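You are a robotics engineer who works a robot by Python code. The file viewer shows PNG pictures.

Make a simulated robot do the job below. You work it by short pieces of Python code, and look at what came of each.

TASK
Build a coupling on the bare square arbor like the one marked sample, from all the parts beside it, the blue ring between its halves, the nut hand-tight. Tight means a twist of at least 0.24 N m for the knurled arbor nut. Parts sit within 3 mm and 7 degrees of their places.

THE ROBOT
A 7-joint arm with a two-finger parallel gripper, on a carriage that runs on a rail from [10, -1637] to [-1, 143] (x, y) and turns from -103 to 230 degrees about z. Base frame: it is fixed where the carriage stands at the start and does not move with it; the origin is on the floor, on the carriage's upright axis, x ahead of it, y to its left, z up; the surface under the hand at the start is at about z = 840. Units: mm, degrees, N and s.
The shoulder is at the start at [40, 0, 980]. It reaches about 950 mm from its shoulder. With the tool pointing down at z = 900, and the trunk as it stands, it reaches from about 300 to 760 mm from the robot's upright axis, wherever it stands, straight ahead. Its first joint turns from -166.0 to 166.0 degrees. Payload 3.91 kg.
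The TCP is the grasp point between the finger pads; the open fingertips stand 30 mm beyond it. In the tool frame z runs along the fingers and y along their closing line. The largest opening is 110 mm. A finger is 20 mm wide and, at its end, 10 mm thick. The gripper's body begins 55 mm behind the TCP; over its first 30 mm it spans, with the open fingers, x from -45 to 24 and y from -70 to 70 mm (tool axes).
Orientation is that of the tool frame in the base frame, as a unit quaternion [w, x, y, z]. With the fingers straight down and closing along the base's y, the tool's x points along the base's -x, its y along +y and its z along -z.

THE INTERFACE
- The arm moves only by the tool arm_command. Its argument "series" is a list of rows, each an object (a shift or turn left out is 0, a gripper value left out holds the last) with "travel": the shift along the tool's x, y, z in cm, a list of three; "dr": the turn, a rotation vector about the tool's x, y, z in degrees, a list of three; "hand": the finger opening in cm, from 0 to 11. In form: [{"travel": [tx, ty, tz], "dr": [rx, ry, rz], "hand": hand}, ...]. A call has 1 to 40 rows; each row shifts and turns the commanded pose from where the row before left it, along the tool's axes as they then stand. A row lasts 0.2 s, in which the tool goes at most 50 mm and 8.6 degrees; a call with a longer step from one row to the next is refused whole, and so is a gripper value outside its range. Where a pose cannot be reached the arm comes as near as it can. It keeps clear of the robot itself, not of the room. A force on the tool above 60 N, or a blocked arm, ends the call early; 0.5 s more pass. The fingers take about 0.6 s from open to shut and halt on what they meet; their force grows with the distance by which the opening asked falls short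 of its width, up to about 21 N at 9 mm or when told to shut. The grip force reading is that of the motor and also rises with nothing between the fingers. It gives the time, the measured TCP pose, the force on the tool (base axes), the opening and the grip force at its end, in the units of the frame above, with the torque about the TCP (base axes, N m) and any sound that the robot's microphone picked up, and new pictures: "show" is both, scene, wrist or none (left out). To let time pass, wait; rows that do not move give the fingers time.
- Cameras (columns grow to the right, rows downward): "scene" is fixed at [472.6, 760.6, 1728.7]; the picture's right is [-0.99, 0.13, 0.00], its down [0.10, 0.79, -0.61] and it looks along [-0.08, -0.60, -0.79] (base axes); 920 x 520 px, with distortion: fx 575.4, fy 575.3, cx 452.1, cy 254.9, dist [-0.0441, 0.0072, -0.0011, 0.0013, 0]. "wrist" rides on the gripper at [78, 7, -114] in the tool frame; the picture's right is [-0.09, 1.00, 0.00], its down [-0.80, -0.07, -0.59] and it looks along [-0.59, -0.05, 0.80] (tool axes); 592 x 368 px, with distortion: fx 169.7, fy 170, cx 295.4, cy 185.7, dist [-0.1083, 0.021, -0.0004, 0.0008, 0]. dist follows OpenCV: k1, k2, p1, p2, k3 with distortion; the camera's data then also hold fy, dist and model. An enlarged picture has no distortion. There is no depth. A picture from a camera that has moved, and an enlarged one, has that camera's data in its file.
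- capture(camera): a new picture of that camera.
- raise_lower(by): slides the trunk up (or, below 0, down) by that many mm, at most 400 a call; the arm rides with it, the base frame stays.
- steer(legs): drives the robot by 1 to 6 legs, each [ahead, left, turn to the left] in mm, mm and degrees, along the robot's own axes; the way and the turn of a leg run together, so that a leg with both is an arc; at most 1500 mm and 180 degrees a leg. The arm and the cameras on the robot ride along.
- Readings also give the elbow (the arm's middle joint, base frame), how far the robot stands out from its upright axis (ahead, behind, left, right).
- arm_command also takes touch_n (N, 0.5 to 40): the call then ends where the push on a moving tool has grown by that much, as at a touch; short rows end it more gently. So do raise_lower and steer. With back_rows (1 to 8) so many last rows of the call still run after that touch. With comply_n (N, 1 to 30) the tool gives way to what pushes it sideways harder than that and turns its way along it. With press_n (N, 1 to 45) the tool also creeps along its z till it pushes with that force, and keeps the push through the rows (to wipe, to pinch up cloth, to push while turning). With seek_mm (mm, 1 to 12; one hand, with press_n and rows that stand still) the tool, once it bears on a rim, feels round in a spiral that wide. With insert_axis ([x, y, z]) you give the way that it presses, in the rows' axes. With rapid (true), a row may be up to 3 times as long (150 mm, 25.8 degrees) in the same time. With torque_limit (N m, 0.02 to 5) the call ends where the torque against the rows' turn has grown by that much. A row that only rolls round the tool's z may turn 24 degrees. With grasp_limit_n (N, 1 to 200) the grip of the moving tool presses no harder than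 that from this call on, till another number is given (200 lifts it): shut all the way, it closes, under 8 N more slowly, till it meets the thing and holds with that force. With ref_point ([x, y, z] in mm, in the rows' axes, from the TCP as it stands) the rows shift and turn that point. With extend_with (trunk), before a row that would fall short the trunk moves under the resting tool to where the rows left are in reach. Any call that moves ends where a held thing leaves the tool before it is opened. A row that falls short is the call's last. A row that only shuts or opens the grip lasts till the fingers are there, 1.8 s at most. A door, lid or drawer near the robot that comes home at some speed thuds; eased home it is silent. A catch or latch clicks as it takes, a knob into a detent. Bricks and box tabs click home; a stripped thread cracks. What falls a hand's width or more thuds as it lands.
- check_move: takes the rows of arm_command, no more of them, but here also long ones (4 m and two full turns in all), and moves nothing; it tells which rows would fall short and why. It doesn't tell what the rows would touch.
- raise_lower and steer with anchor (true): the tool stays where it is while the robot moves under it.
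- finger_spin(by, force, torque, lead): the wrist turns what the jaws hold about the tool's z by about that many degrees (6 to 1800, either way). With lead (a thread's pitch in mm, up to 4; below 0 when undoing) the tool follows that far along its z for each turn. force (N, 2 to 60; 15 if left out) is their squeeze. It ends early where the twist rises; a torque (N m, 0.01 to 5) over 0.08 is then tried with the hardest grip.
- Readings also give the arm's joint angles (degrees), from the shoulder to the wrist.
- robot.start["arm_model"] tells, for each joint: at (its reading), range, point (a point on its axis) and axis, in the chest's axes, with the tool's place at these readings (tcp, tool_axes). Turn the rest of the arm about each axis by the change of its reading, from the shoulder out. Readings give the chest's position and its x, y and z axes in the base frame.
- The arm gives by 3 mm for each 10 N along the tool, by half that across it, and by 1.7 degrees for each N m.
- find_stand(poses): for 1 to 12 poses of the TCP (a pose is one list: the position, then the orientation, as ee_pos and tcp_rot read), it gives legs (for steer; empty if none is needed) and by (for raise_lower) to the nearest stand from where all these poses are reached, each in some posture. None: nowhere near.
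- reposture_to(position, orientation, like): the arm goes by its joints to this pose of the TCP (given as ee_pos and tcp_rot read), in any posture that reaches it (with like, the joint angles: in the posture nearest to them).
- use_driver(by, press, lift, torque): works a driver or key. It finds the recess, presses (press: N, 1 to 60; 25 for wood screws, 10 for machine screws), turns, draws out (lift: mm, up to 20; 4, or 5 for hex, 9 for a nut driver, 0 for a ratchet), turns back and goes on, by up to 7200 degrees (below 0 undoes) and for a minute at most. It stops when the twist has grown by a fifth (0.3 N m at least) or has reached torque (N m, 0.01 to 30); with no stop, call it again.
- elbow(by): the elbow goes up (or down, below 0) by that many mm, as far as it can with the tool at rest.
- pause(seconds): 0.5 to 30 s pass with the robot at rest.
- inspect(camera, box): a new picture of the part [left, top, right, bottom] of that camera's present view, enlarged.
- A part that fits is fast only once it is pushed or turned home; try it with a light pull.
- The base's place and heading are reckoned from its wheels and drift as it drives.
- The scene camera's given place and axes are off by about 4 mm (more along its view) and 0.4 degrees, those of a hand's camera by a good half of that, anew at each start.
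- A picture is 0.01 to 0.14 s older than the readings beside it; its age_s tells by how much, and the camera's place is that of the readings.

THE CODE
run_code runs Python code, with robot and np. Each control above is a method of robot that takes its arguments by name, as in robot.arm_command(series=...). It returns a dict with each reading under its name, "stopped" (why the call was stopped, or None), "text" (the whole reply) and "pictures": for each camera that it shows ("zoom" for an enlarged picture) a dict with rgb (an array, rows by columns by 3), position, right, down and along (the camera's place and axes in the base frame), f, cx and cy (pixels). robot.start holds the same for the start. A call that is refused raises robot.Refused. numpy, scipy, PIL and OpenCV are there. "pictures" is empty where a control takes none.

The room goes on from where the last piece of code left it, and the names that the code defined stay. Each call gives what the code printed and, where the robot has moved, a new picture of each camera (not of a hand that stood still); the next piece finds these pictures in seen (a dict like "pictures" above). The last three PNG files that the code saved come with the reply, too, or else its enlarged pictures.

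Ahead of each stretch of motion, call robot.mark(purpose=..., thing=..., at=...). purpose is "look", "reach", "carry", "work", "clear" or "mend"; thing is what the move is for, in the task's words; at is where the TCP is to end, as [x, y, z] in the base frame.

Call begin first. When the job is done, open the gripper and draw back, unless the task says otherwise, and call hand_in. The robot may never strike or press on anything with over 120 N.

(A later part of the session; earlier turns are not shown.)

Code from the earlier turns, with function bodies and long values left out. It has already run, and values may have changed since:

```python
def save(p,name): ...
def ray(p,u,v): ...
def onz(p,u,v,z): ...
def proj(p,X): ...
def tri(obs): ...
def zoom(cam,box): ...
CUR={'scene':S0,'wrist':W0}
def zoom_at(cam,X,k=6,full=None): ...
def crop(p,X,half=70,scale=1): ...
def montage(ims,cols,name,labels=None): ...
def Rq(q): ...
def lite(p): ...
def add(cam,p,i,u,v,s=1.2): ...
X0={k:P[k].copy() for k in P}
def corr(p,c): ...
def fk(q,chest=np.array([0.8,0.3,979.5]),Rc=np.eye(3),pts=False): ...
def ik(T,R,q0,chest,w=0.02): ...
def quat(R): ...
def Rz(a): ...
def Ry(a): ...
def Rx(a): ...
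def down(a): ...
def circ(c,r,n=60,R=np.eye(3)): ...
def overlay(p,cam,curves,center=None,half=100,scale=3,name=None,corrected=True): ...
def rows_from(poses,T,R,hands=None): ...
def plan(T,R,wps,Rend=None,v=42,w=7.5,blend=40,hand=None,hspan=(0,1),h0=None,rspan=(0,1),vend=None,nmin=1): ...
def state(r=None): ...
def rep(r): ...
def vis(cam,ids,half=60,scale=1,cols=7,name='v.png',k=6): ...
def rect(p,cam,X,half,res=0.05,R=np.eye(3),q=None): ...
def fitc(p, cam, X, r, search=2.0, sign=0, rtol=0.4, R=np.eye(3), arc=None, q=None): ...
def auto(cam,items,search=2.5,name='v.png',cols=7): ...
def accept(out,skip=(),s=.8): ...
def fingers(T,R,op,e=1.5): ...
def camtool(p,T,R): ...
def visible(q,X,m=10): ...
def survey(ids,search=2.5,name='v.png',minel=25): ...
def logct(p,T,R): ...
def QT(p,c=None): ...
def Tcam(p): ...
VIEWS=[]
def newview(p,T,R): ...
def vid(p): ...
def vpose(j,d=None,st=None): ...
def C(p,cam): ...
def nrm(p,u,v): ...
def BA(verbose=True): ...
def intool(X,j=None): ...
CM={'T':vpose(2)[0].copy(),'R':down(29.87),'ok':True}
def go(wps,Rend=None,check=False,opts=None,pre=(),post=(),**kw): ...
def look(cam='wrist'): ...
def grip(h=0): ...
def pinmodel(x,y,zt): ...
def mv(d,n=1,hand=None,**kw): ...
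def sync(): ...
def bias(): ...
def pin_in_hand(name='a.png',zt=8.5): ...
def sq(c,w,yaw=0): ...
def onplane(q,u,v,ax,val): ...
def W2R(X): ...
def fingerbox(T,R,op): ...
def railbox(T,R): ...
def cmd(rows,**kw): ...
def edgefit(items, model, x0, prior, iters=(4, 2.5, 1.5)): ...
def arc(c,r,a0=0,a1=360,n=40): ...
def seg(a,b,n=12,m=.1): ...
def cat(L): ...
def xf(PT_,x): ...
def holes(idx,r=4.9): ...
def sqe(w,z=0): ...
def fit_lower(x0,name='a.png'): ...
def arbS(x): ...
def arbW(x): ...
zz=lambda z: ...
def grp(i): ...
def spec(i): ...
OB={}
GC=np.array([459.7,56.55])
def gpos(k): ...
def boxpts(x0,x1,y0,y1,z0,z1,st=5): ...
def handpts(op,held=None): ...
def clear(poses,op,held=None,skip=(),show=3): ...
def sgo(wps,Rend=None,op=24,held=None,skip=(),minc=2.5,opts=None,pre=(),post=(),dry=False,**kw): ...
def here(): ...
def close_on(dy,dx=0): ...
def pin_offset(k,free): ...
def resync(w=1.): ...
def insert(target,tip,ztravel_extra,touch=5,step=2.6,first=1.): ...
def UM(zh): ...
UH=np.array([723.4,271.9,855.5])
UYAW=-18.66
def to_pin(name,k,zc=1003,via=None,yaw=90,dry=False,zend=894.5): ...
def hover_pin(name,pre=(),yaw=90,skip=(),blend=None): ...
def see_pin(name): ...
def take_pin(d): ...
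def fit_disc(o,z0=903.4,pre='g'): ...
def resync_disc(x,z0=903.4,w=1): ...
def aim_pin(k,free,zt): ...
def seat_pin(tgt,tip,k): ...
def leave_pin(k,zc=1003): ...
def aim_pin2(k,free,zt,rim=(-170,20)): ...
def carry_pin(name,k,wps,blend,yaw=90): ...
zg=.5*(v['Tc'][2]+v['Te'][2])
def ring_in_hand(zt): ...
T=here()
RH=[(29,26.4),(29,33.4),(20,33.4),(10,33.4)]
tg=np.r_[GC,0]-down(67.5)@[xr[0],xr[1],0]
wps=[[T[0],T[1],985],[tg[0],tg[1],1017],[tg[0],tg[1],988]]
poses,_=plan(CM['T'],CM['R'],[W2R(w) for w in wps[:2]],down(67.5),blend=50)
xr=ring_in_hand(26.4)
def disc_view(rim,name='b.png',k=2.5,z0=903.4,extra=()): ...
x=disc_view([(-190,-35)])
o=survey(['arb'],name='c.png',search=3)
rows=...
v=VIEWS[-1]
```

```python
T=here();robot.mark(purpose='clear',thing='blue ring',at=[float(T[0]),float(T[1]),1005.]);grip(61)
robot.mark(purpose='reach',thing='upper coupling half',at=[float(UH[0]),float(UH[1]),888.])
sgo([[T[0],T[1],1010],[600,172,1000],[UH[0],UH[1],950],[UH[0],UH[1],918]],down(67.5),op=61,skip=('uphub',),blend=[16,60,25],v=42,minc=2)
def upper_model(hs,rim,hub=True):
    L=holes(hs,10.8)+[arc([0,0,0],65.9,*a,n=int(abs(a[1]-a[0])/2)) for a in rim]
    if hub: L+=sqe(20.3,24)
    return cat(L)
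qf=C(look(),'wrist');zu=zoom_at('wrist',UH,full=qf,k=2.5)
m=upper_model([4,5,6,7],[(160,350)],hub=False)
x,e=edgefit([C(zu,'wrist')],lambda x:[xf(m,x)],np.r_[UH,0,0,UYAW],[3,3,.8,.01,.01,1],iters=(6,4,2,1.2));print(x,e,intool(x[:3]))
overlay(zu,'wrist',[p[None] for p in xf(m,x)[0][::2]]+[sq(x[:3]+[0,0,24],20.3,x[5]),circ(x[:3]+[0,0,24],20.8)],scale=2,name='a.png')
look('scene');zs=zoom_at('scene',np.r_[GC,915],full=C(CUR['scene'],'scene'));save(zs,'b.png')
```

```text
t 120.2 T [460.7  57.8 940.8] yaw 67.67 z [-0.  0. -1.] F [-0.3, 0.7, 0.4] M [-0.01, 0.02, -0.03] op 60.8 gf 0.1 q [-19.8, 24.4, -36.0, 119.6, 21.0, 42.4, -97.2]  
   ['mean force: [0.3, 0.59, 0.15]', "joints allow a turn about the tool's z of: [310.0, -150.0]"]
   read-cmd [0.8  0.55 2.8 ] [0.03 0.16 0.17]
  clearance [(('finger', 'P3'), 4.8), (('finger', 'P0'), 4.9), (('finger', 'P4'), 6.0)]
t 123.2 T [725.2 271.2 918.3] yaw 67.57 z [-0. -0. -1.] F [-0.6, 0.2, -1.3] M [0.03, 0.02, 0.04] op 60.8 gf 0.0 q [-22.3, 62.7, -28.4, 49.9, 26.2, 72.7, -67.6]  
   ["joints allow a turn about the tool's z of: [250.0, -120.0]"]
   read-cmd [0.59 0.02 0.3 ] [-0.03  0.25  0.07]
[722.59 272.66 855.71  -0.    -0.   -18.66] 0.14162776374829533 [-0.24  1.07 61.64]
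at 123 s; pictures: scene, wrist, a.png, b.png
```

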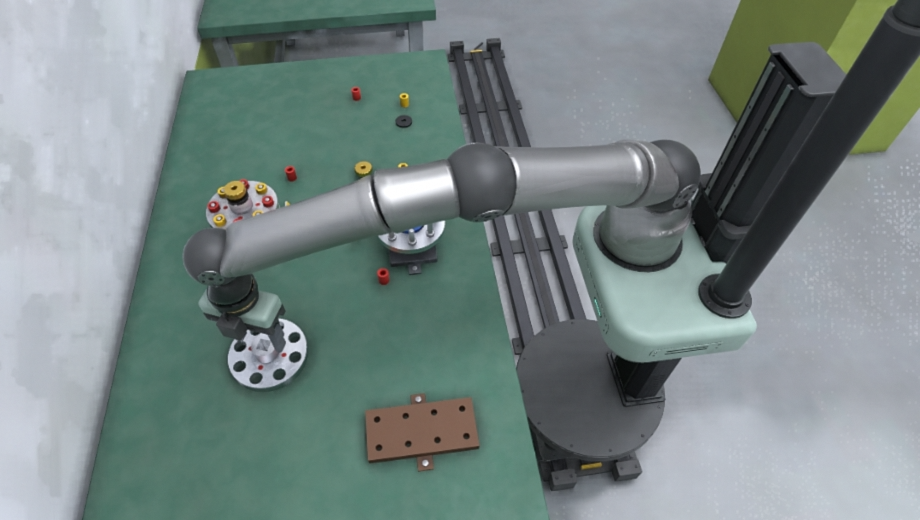

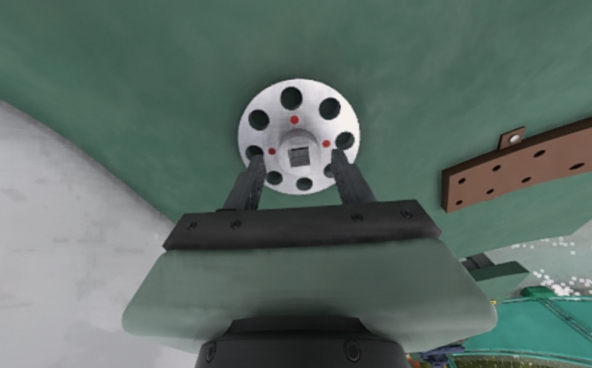

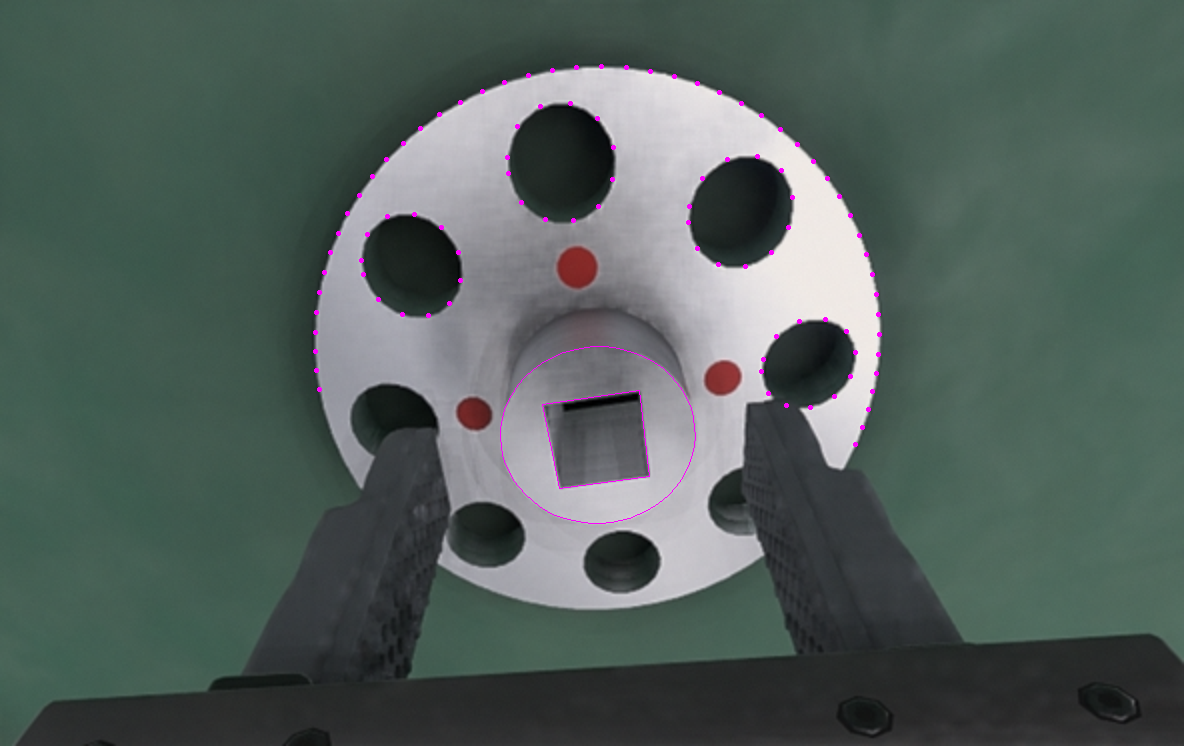

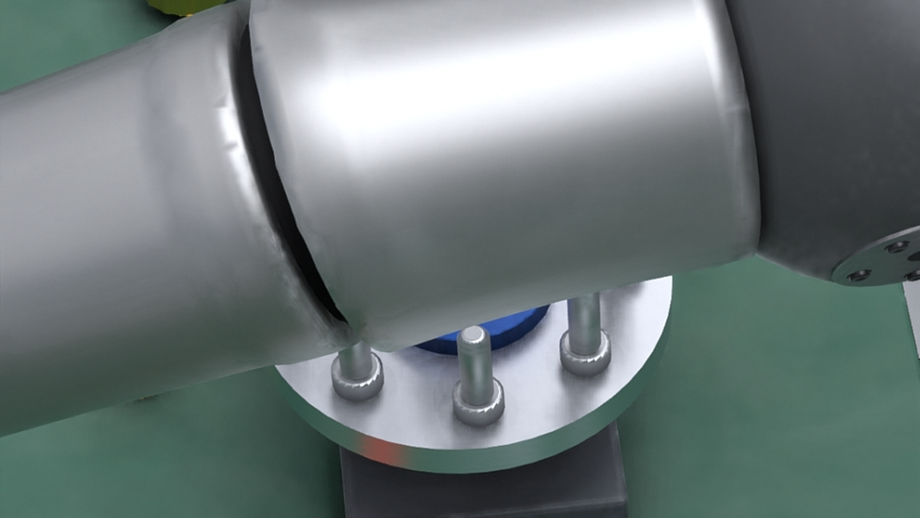

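```python
r=cmd([{'travel':[-.02,.1,1.1]},{'travel':[0,0,1.1]},{'travel':[0,0,.6]},{},{'hand':0}])
def upper_in_hand(x0,name='a.png'):
    z=zoom_at('wrist',np.array([8,0,33.]),full=QT(look()),k=2.5);q=QT(z)
    # tool frame: z points down, so use a mirrored model (the part is symmetric)
    m=cat(holes([7,0,1],10.8)+[arc([0,0,0],65.9,-100,100,100)]+sqe(20.2,-24))
    x,e=edgefit([q],lambda x:[xf(m,x)],x0,[3,3,1.5,2,2,3],iters=(8,5,2,1.2));print('upper in tool',x,round(e,2))
    overlay(q,'wrist',[p[None] for p in xf(m,x)[0][::2]],scale=2,corrected=False,name=name);return x
xu=upper_in_hand(np.r_[0,0,33.6,0,0,-3.8])
```

```text
t 125.0 T [724.2 273.6 891.9] yaw 67.57 z [-0.  0. -1.] F [-0.5, -0.9, 0.2] M [-0.01, -0.27, -0.08] op 41.3 gf 20.8 q [-22.4, 63.9, -27.6, 51.5, 26.4, 69.6, -67.9]  
   ['mean force: [0.03, -0.07, 0.27]', "joints allow a turn about the tool's z of: [250.0, -120.0]"]
   read-cmd [0.44 1.85 1.9 ] [0.03 0.16 0.07]
upper in tool [ 0.59 -0.3  35.74  0.13  0.1  -3.69] 0.17
at 125 s; pictures: scene, wrist, a.png
```

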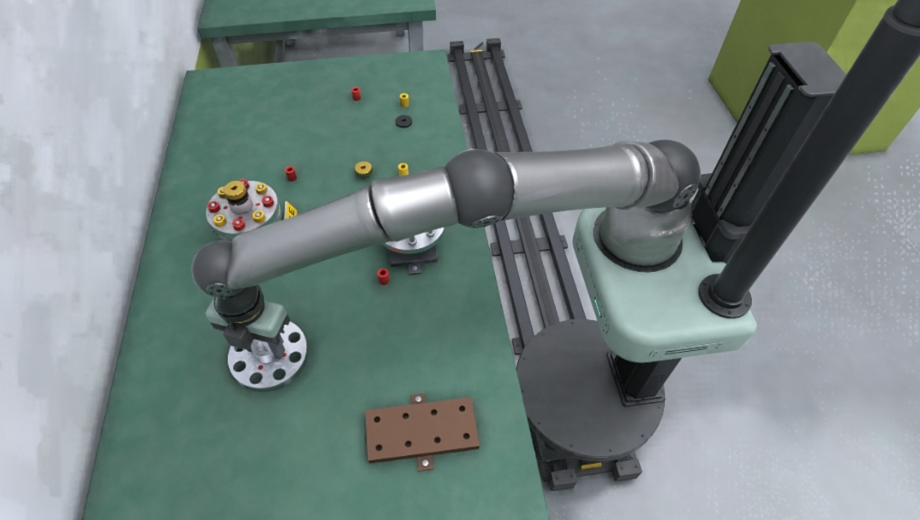

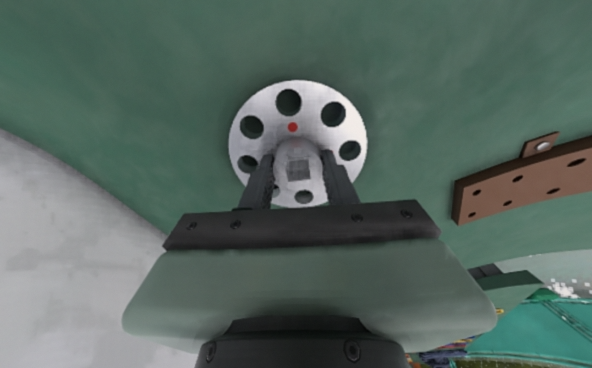

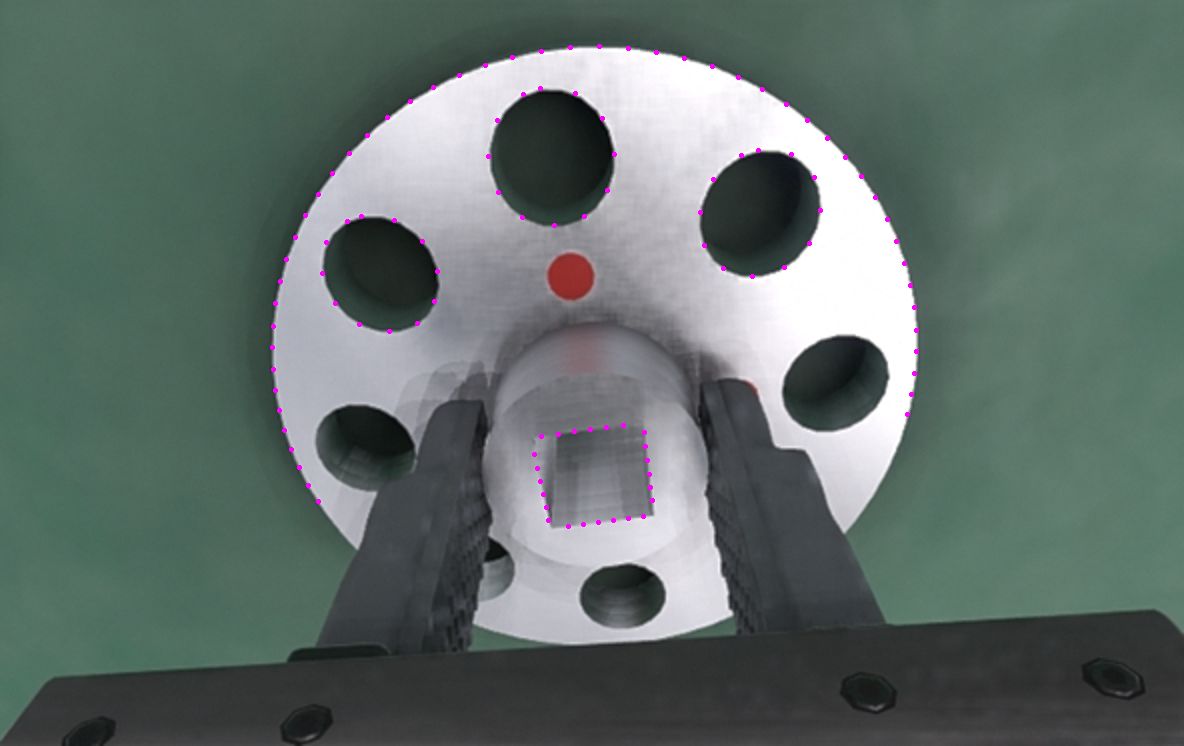

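```python
OB.pop('up');OB.pop('uphub');T=here();UHH=[(66,35.7),(66,51.7),(55,51.7),(44,51.7),(33,51.7),(22,51.7),(11,51.7)]
RU=down(86.2);tg=np.r_[GC,0]-RU@[xu[0],xu[1],0]
robot.mark(purpose='carry',thing='upper coupling half',at=[float(tg[0]),float(tg[1]),962.])
wps=[[T[0],T[1],945],[560,140,1030],[tg[0],tg[1],1030],[tg[0],tg[1],1023]]
sgo(wps,RU,op=41,held=UHH,blend=[35,50,5],v=34,post=[{}],rspan=(.1,.8),minc=4)
xu=upper_in_hand(xu)
o=survey(['y1','y2','r2','y3','r1'],name='b.png',search=3)
look('scene');qs=C(CUR['scene'],'scene');T,R=vpose(len(VIEWS)-1);uw=T+R@xu[:3];print('by pose',uw)
zs=zoom_at('scene',uw-[0,0,20],full=qs,k=5)
m=cat(holes([1,2,3],10.8)+[arc([0,0,0],65.9,-10,190,100),arc([0,0,-16],65.9,20,160,60)])
xs,e=edgefit([C(zs,'scene')],lambda x:[xf(m,x)],np.r_[uw,0,0,0],[3,3,.3,.3,.3,2],iters=(6,4,2,1.2));print('by scene',xs,e)
overlay(zs,'scene',[p[None] for p in xf(m,xs)[0][::2]],scale=1,name='c.png');
```

```text
clearance [(('held', 'arb'), 5.3), (('finger', 'arb'), 27.8), (('held', 'P6'), 31.7)]
t 128.3 T [ 459.8   58.  1023. ] yaw 86.03 z [ 0.  0. -1.] F [0.6, 1.2, -5.6] M [0.02, 0.02, -0.03] op 41.3 gf 20.6 q [-22.3, 15.0, -37.9, 115.2, 11.6, 53.2, -107.4]  
   ["joints allow a turn about the tool's z of: [330.0, -70.0]"]
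   read-cmd [-0.44  1.05  0.  ] [-0.    0.   -0.17]
upper in tool [ 0.6  -0.3  35.78  0.1   0.04 -3.65] 0.15
y1 [ 0.07 -0.22] r 10.13 sc 86 | y2 [ 0.03 -1.01] r 10.10 sc 125 | r1 [ 2.79 -0.99] r 10.37 sc 7 | 
by pose [459.32  57.24 987.05]
by scene [459.32  58.23 988.23   0.07  -0.21  -0.36] 0.13713465733192612
at 128 s; pictures: scene, wrist, a.png, b.png, c.png
```

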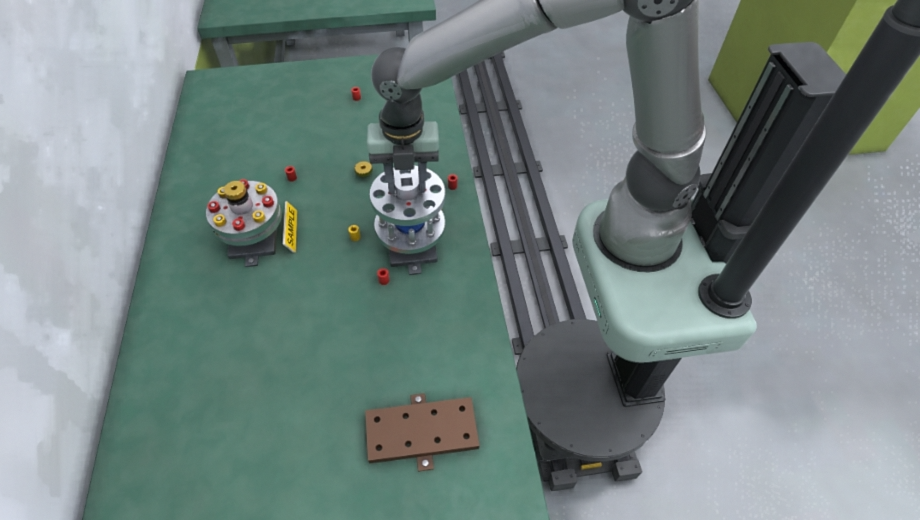

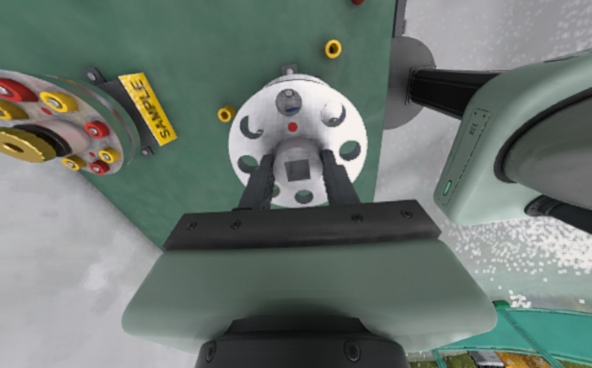

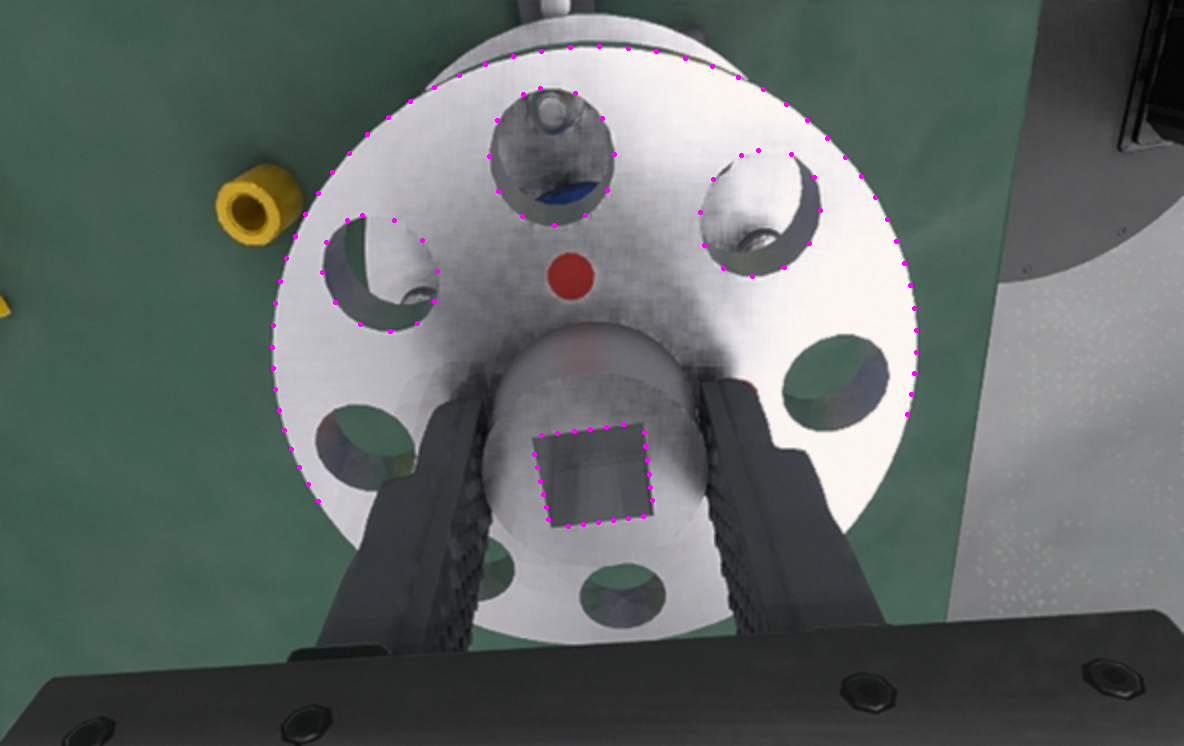

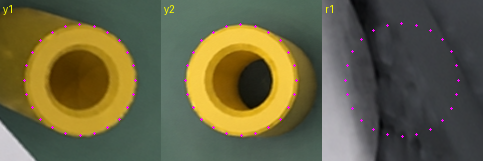

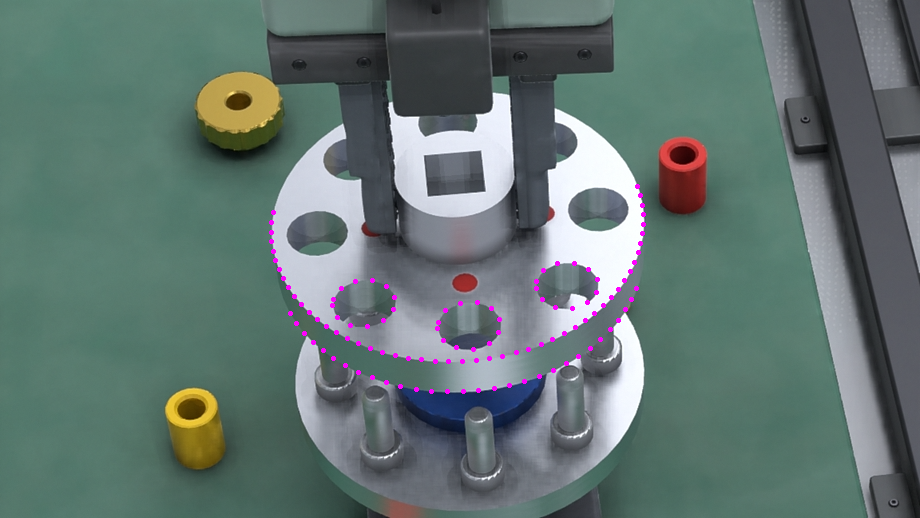

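```python
T=CM['T']+[.2,-.6,0];RU=down(86.35)
r=go([T-[0,0,18]],RU,v=9)
T=CM['T']
rows=[{'travel':[0,0,.2]}]*5+[{'travel':[0,0,.45]}]*6+[{'travel':[0,0,.2]}]*3+[{},{}]
r=cmd(rows,touch_n=9)
```

```text
t 129.5 T [ 460.7   57.4 1006.5] yaw 86.35 z [ 0.  0. -1.] F [0.4, 0.1, -5.8] M [0.0, 0.0, -0.04] op 41.3 gf 21.3 q [-21.2, 16.8, -37.0, 116.1, 13.0, 50.9, -109.2]  
   ["joints allow a turn about the tool's z of: [330.0, -70.0]"]
   read-cmd [0.26 1.05 1.5 ] [ 0.08 -0.08  0.  ]
t 132.8 T [460.7  57.1 963. ] yaw 86.44 z [-0.  0. -1.] F [-3.6, -2.0, -3.4] M [-0.01, 0.11, 0.07] op 41.3 gf 20.4 q [-18.5, 21.1, -34.3, 118.5, 16.6, 45.1, -112.3]  
   ['mean force: [-4.44, -1.62, -2.67]', "joints allow a turn about the tool's z of: [330.0, -70.0]"]
   read-cmd [0.26 0.75 1.  ] [0.08 0.08 0.09]
at 133 s; pictures: scene, wrist
```

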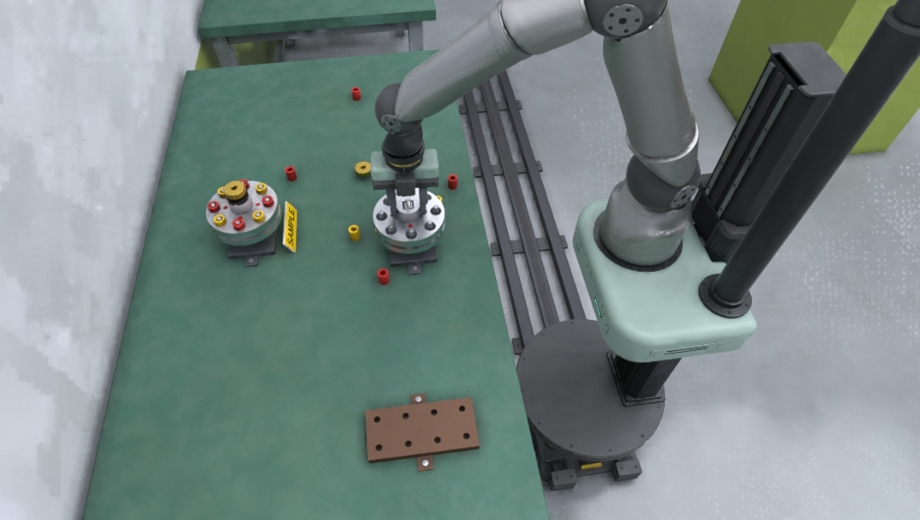

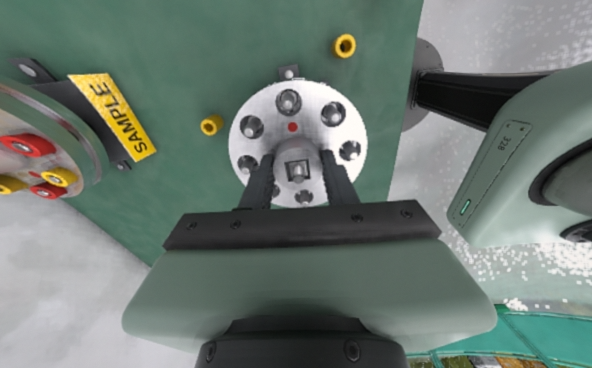

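```python
xu=upper_in_hand(xu,name='b.png');T,R=vpose(len(VIEWS)-1);uw=T+R@xu[:3];yu=np.degrees(np.arctan2(R[1,0],R[0,0]))-xu[5]+90;print(uw,yu)
def pins_view(ks_,zU,ctr,yaw,name='a.png',dzp=13.0):
    qf=C(look(),'wrist');ims=[];out={}
    for k in ks_:
        h=np.r_[ctr[:2]+Rz(yaw)[:2,:2]@(gpos(k)-GC),zU];z=zoom_at('wrist',h,full=qf)
        c,rr,sc=fitc(z,'wrist',h+[0,0,dzp],3.1,search=2,sign=1,rtol=.2);d=(c-h)[:2];a=np.radians(45*k)
        print(k,'pin-hole radial %.2f tang %.2f r %.2f sc %.0f'%(d@[np.cos(a),np.sin(a)],d@[-np.sin(a),np.cos(a)],rr,sc));out[k]=c
        ims.append(overlay(z,'wrist',[circ(h,10.8),circ(c,rr),circ(h+[0,0,dzp],.3)],center=h,half=100,scale=2))
    montage(ims,3,name,ks_);return out
pv=pins_view([4,5,6,7,0],uw[2],uw,yu)
```

```text
upper in tool [ 0.61 -0.28 35.72  0.05  0.07 -3.68] 0.15
[459.7   56.59 926.99] 0.1944725932980731
4 pin-hole radial 0.30 tang 0.79 r 2.91 sc 132
5 pin-hole radial 0.03 tang 0.75 r 2.96 sc 94
6 pin-hole radial 0.89 tang 0.05 r 3.15 sc 58
7 pin-hole radial -0.32 tang -0.28 r 3.45 sc 67
0 pin-hole radial -0.91 tang -0.68 r 3.33 sc 63
at 133 s; pictures: b.png, a.png
```

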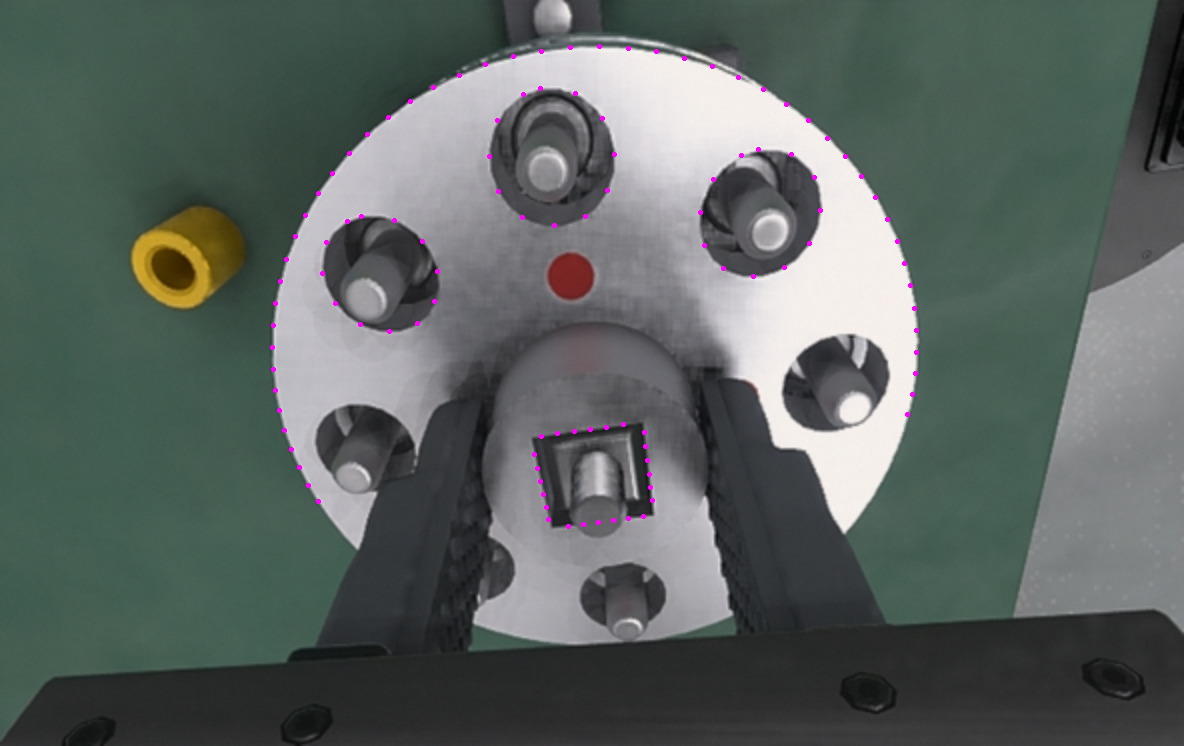

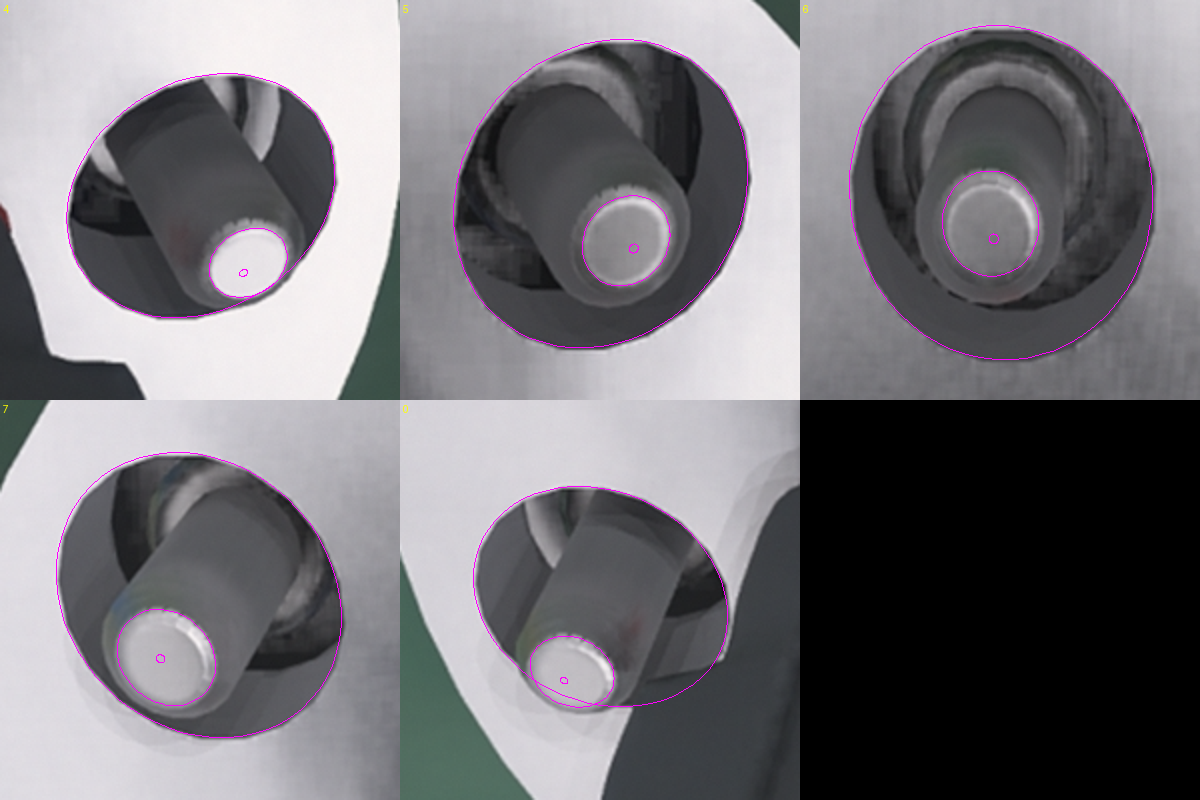

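```python
CM['T']=CM['T']+[.1,.4,.6]
OB['low']=(*GC,66,926.5);OB['hub']=(*GC,21,950.5);OB['arb']=(*GC,5.5,966)
ZU=926.4;ZB=865.8
def see_round(name,r_,ztop,extra=(),search=4,half=110):
    look();q=C(CUR['wrist'],'wrist');t=X0[name].copy();t[2]=ztop;z=zoom_at('wrist',t,full=q)
    c,rr,sc=fitc(z,'wrist',t,r_,search=search,sign=0,rtol=.2)
    overlay(z,'wrist',[circ(c,rr)]+[circ(c+[0,0,dz],a) for a,dz in extra],center=c,half=half,scale=3,name='a.png')
    d=intool(c);print(name,'in tool',d,'r %.2f sc %.0f'%(rr,sc),'world off',c-t);return d
def hover_bush(name,yaw,pre,blend,skip=(),zv=965,**kw):
    p=X0[name];robot.mark(purpose='reach',thing=('red' if name[0]=='r' else 'yellow')+' bush',at=[float(p[0]),float(p[1]),887.3])
    kw.setdefault('rspan',(.25,.85));kw.setdefault('op',33);kw.setdefault('hspan',(.3,1))
    sgo(list(pre)+[[p[0],p[1],zv],[p[0],p[1],905]],down(yaw),skip=(name,)+tuple(skip),blend=blend,v=42,hand=33,minc=3,**kw)
    return see_round(name,10.1,ZB,[(5.5,-1.2),(6.7,0),(10.1,-26)])
T=here();robot.mark(purpose='clear',thing='upper coupling half',at=[float(T[0]),float(T[1]),1004.]);grip(50)
d=hover_bush('r1',60,[[T[0],T[1],1005]],[14,40],zv=992,op=50,hspan=(.4,1))
```

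```text
t 134.2 T [460.8  57.1 963.1] yaw 86.44 z [ 0.  0. -1.] F [0.5, -0.1, 1.1] M [0.02, 0.02, 0.03] op 50.3 gf 0.1 q [-18.4, 21.1, -34.3, 118.5, 16.6, 45.0, -112.4]  
   ['mean force: [-0.59, -0.23, -1.36]', "joints allow a turn about the tool's z of: [330.0, -70.0]"]
   read-cmd [0.26 0.35 0.5 ] [ 0.08 -0.08  0.09]
  clearance [(('finger', 'hub'), 3.7), (('finger', 'P0'), 8.6), (('finger', 'P4'), 10.2)]
t 136.4 T [519.2 140.4 905.2] yaw 59.84 z [-0.01  0.   -1.  ] F [-0.3, 0.0, -0.9] M [-0.04, 0.02, 0.0] op 32.5 gf 0.1 q [-26.0, 34.1, -32.7, 110.4, 26.4, 43.4, -81.6]  
   ["joints allow a turn about the tool's z of: [280.0, -160.0]"]
   read-cmd [-0.37  0.73  0.2 ] [ 0.24  0.27 -0.16]
r1 in tool [ 1.13  0.7  39.37] r 10.10 sc 30 world off [-1.13 -0.    0.  ]
at 136 s; pictures: scene, wrist, a.png
```

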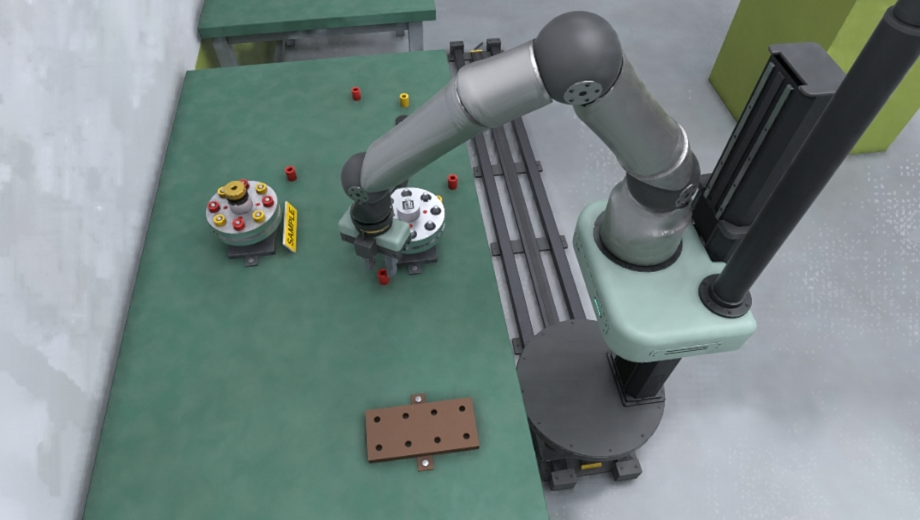

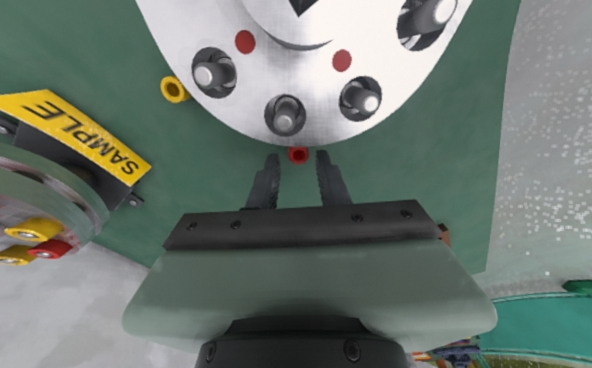

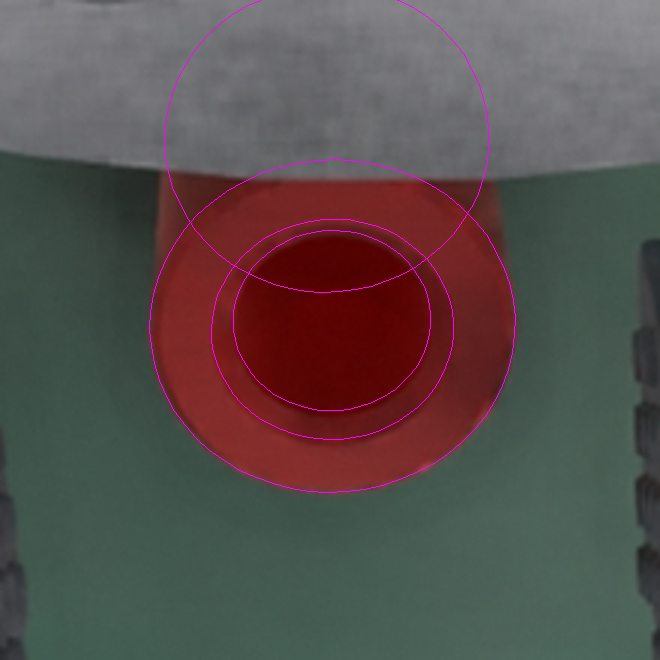

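```python
def take_bush(d):
    dz=d[2]-21.2
    r=cmd([{'travel':[d[0]/10*.7,(d[1]+.2)/10*.7,dz*.55/10]},{'travel':[0,0,dz*.45/10]},{},{'hand':0}])
    look();v=VIEWS[-1];zt=.5*(v['Tc'][2]+v['Te'][2])-ZB;zt=.7*zt+.3*21.8;print('  zt %.1f'%zt)
    if not 18<r['opening']<21: raise RuntimeError('grip?')
    return zt
BH=[(10.2,22),(10.2,35),(10.2,48),(5,48)]
def carry_bush(name,k,yaw,wps,blend,rspan=(.1,.85),zh=991.5):
    g=gpos(k);T=here();OB.pop(name,None)
    robot.mark(purpose='carry',thing=('red' if name[0]=='r' else 'yellow')+' bush',at=[float(g[0]),float(g[1]),958.])
    return sgo([[T[0],T[1],wps[0]]]+list(wps[1:])+[[g[0],g[1],1001],[g[0],g[1],zh]],down(yaw),op=20,held=BH,blend=list(blend)+[8],v=42,minc=3,rspan=rspan,post=[{}])
def bush_in_hand(zt,name='a.png'):
    z=zoom_at('wrist',np.array([0,0,32.]),full=QT(look()));q=QT(z)
    c,rr,sc=fitc(z,'wrist',[0,0,zt],10.1,search=3,sign=0,q=q,rtol=.2)
    c2,r2,sc2=fitc(z,'wrist',[c[0],c[1],zt+25.6],10.1,search=1.2,arc=(-65,65),q=q,rtol=0)
    print('  bush top',c,round(rr,2),'bottom',c2)
    overlay(q,'wrist',[circ(c,rr),circ(c2,10.1)],center=np.array([0,0,32.]),half=120,scale=2,corrected=False,name=name);return c,c2
FILLED=set()
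def fit_upper(k=None,name='b.png'):
    qf=C(look(),'wrist');T,R=vpose(len(VIEWS)-1);qt=QT(CUR['wrist']);cam=qf['position']
    # keep only edge points that neither the hand, the bush nor the hub hides
    def free(Pw):
        ok=np.ones(len(Pw),bool)
        for s in np.linspace(.02,.6,45):
            W=Pw+(cam-Pw)*s;t=(W-T)@R
            ok&=~((np.abs(t[:,0])<12)&(np.abs(t[:,1])<27)&(t[:,2]<32))&~((np.hypot(t[:,0],t[:,1])<13)&(t[:,2]<50))&~((t[:,0]<26)&(t[:,2]<-53))
            rr=np.hypot(*(W[:,:2]-GC).T);ok&=~((rr<23)&(W[:,2]<952))&~((rr<7)&(W[:,2]<968))
            for j in range(8):
                rr=np.hypot(*(W[:,:2]-gpos(j)).T);ok&=~((rr<(12 if j in FILLED else 6.8))&(W[:,2]<941)&(W[:,2]>ZU+.5))
        return ok
    m=cat([arc(50*np.array([np.cos(np.radians(45*j)),np.sin(np.radians(45*j)),0]),10.75,n=48) for j in range(8) if j not in FILLED]+[arc([0,0,0],65.9,n=240)])
    ok=free(m[0]+np.r_[GC,ZU]);m=(m[0][ok],m[1][ok]);ctr=m[0].mean(0)+np.r_[GC,ZU]
    z=zoom_at('wrist',np.r_[GC,ZU],full=qf,k=2.6)
    x,e=edgefit([C(z,'wrist')],lambda x:[xf(m,x)],np.r_[GC,ZU,0,0,0],[3,3,.7,.01,.01,1],iters=(6,4,2,1.2));print('  upper',x[:2]-GC,'dz %.2f yaw %.2f e %.2f n %d'%(x[2]-ZU,x[5],e,ok.sum()))
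    overlay(z,'wrist',[p[None] for p in xf(m,x)[0][::3]],scale=2,name=name);return x
def aim_bush(k,zt):
    c,c2=bush_in_hand(zt);x=fit_upper(k)
    tgt=np.r_[x[:2]+Rz(x[5])[:2,:2]@(gpos(k)-GC),x[2]];tip=np.r_[.5*(c[:2]+c2[:2]),zt+26];d=intool(tgt)
    v=VIEWS[-1];act=v['T']-np.r_[x[:2]-GC,x[2]-ZU];e=act-CM['T'];print('  hole in tool',d,'tip',tip,'actual-cmd',e)
    return dict(d=d,tip=tip,e=e,x=x)
zt=take_bush(d)
carry_bush('r1',2,60,[1000],[30])
A=aim_bush(2,zt)
```

```text
t 137.7 T [518.1 139.9 888.1] yaw 59.90 z [ 0.01  0.   -1.  ] F [0.0, 0.0, -0.6] M [-0.01, -0.03, -0.02] op 19.6 gf 21.0 q [-24.8, 35.5, -31.0, 111.4, 27.8, 40.3, -82.8]  
   ['mean force: [0.12, -0.11, -0.21]', "joints allow a turn about the tool's z of: [280.0, -160.0]"]
   read-cmd [-0.53  0.6   1.27] [ 0.07 -0.36 -0.1 ]
  zt 22.3
  clearance [(('held', 'P2'), 3.9), (('finger', 'hub'), 16.8), (('held', 'low'), 17.0)]
t 139.7 T [460.1 106.6 992.6] yaw 60.00 z [-0.  0. -1.] F [0.5, 0.6, -0.9] M [0.01, 0.03, 0.02] op 19.6 gf 21.4 q [-30.5, 18.0, -40.1, 118.1, 15.5, 49.1, -78.2]  
   ["joints allow a turn about the tool's z of: [300.0, -100.0]"]
   read-cmd [-0.49  0.26  1.1 ] [0.1  0.06 0.  ]
  bush top [-0.52 -0.27 22.28] 10.16 bottom [-0.27 -0.27 47.88]
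  upper [-0.06 -0.59] dz 1.38 yaw 0.38 e 0.14 n 499
  hole in tool [ 0.85 -0.67 64.44] tip [-0.39 -0.27 48.28] actual-cmd [-0.45  0.99 -0.66]
at 140 s; pictures: scene, wrist, a.png, b.png
```

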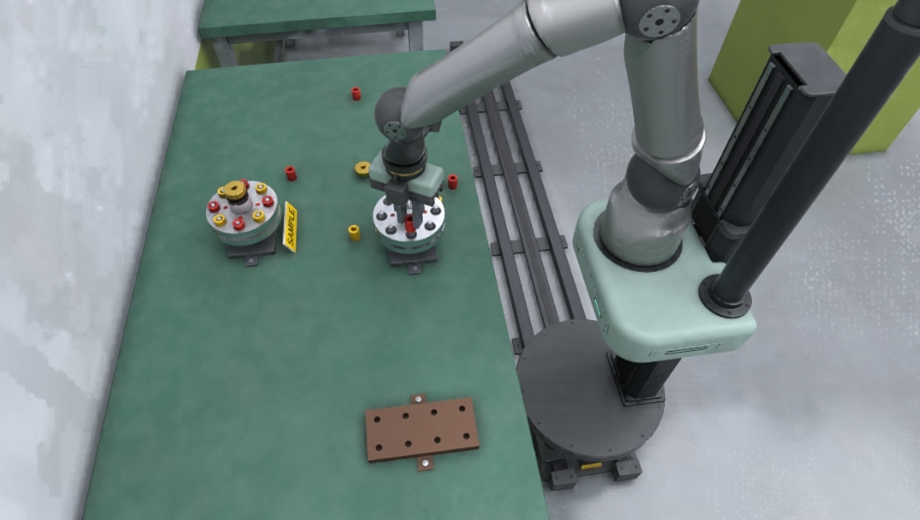

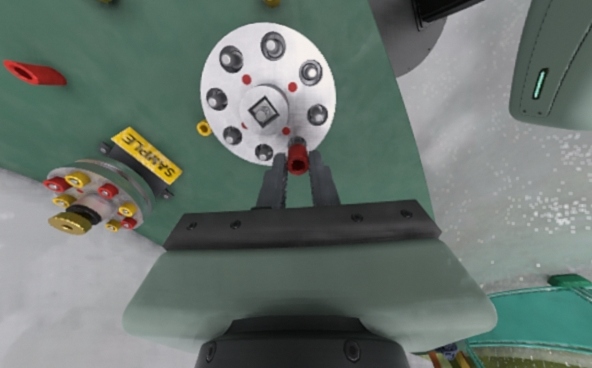

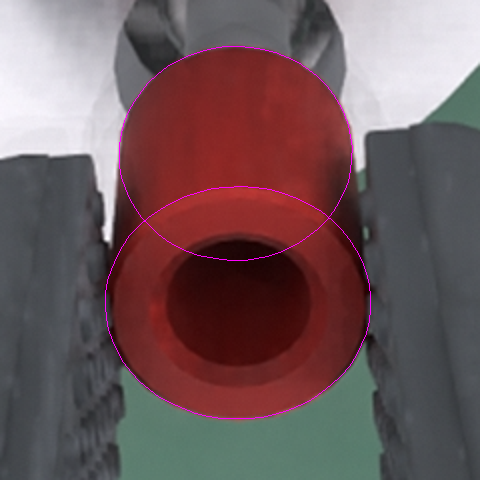

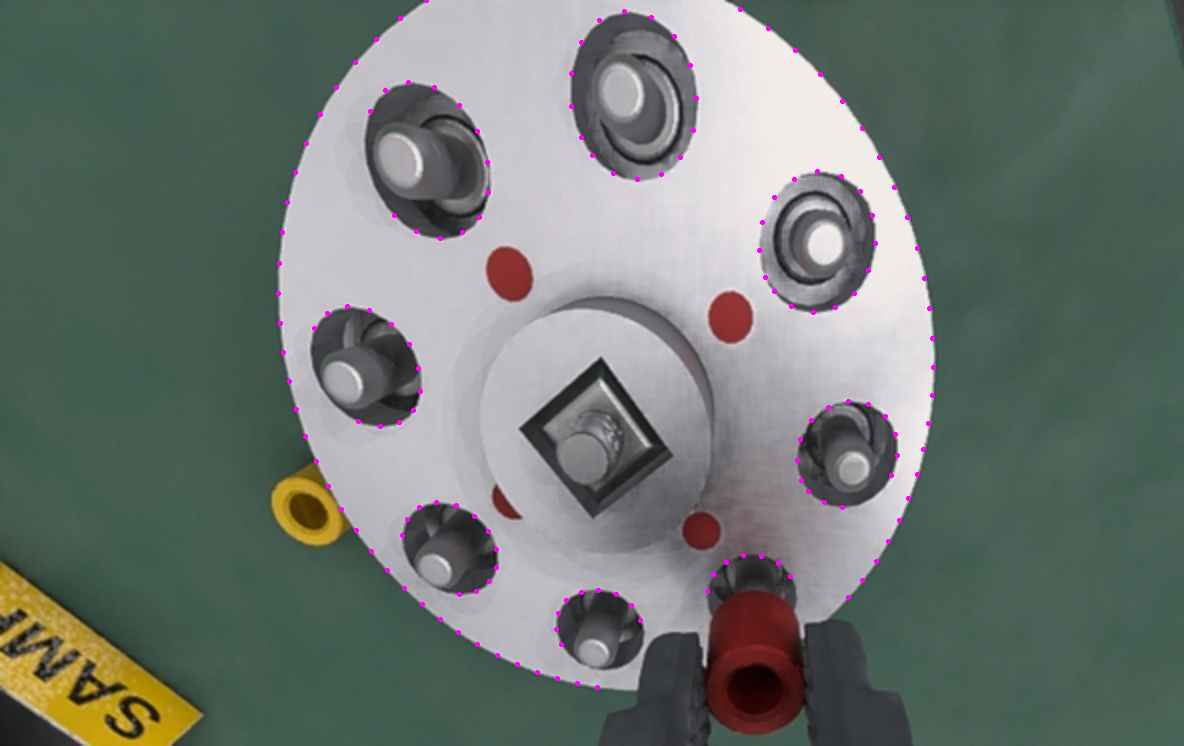

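```python
def seat_bush(A,k,touch=5):
    d,tip,e=A['d'],A['tip'],A['e'];et=CM['R'].T@e
    sh=d[:2]-tip[:2]+.5*et[:2];gap=d[2]-tip[2]+.5*et[2];CM['T']=CM['T']+.3*e;CM['ok']=True
    a=gap-2.0;rows=[{'travel':[sh[0]/10,sh[1]/10,.1]}]+[{'travel':[0,0,(a-1)/40]}]*4+[{'travel':[0,0,.16]}]*3+[{'travel':[0,0,.37]}]*3+[{'travel':[0,0,.2]},{}]
    print('  shift',sh,'gap %.1f'%gap);r=cmd(rows,touch_n=touch)
    look();v=VIEWS[-1];zb=.5*(v['Tc'][2]+v['Te'][2])-tip[2];print('  bush bottom at %.1f (seat 910.5)'%zb)
    return zb
zb=seat_bush(A,2)
c,c2=bush_in_hand(zt)
look('scene');zs=zoom_at('scene',np.r_[GC,915],full=C(CUR['scene'],'scene'));save(zs,'b.png')
```

```text
shift [0.93 0.04] gap 16.5
t 142.4 T [460.5 105.9 959.5] yaw 60.00 z [-0.  0. -1.] F [0.1, 0.9, 0.1] M [0.0, 0.0, 0.06] op 19.6 gf 20.8 q [-27.9, 21.3, -37.7, 119.8, 18.7, 44.6, -81.2]  
   ["joints allow a turn about the tool's z of: [300.0, -110.0]"]
   read-cmd [0.55 0.04 0.59] [0.1  0.06 0.  ]
  bush bottom at 911.4 (seat 910.5)
  bush top [-0.51 -0.28 22.28] 10.15 bottom [ 0.09 -0.9  47.88]
at 142 s; pictures: scene, wrist, a.png, b.png
```

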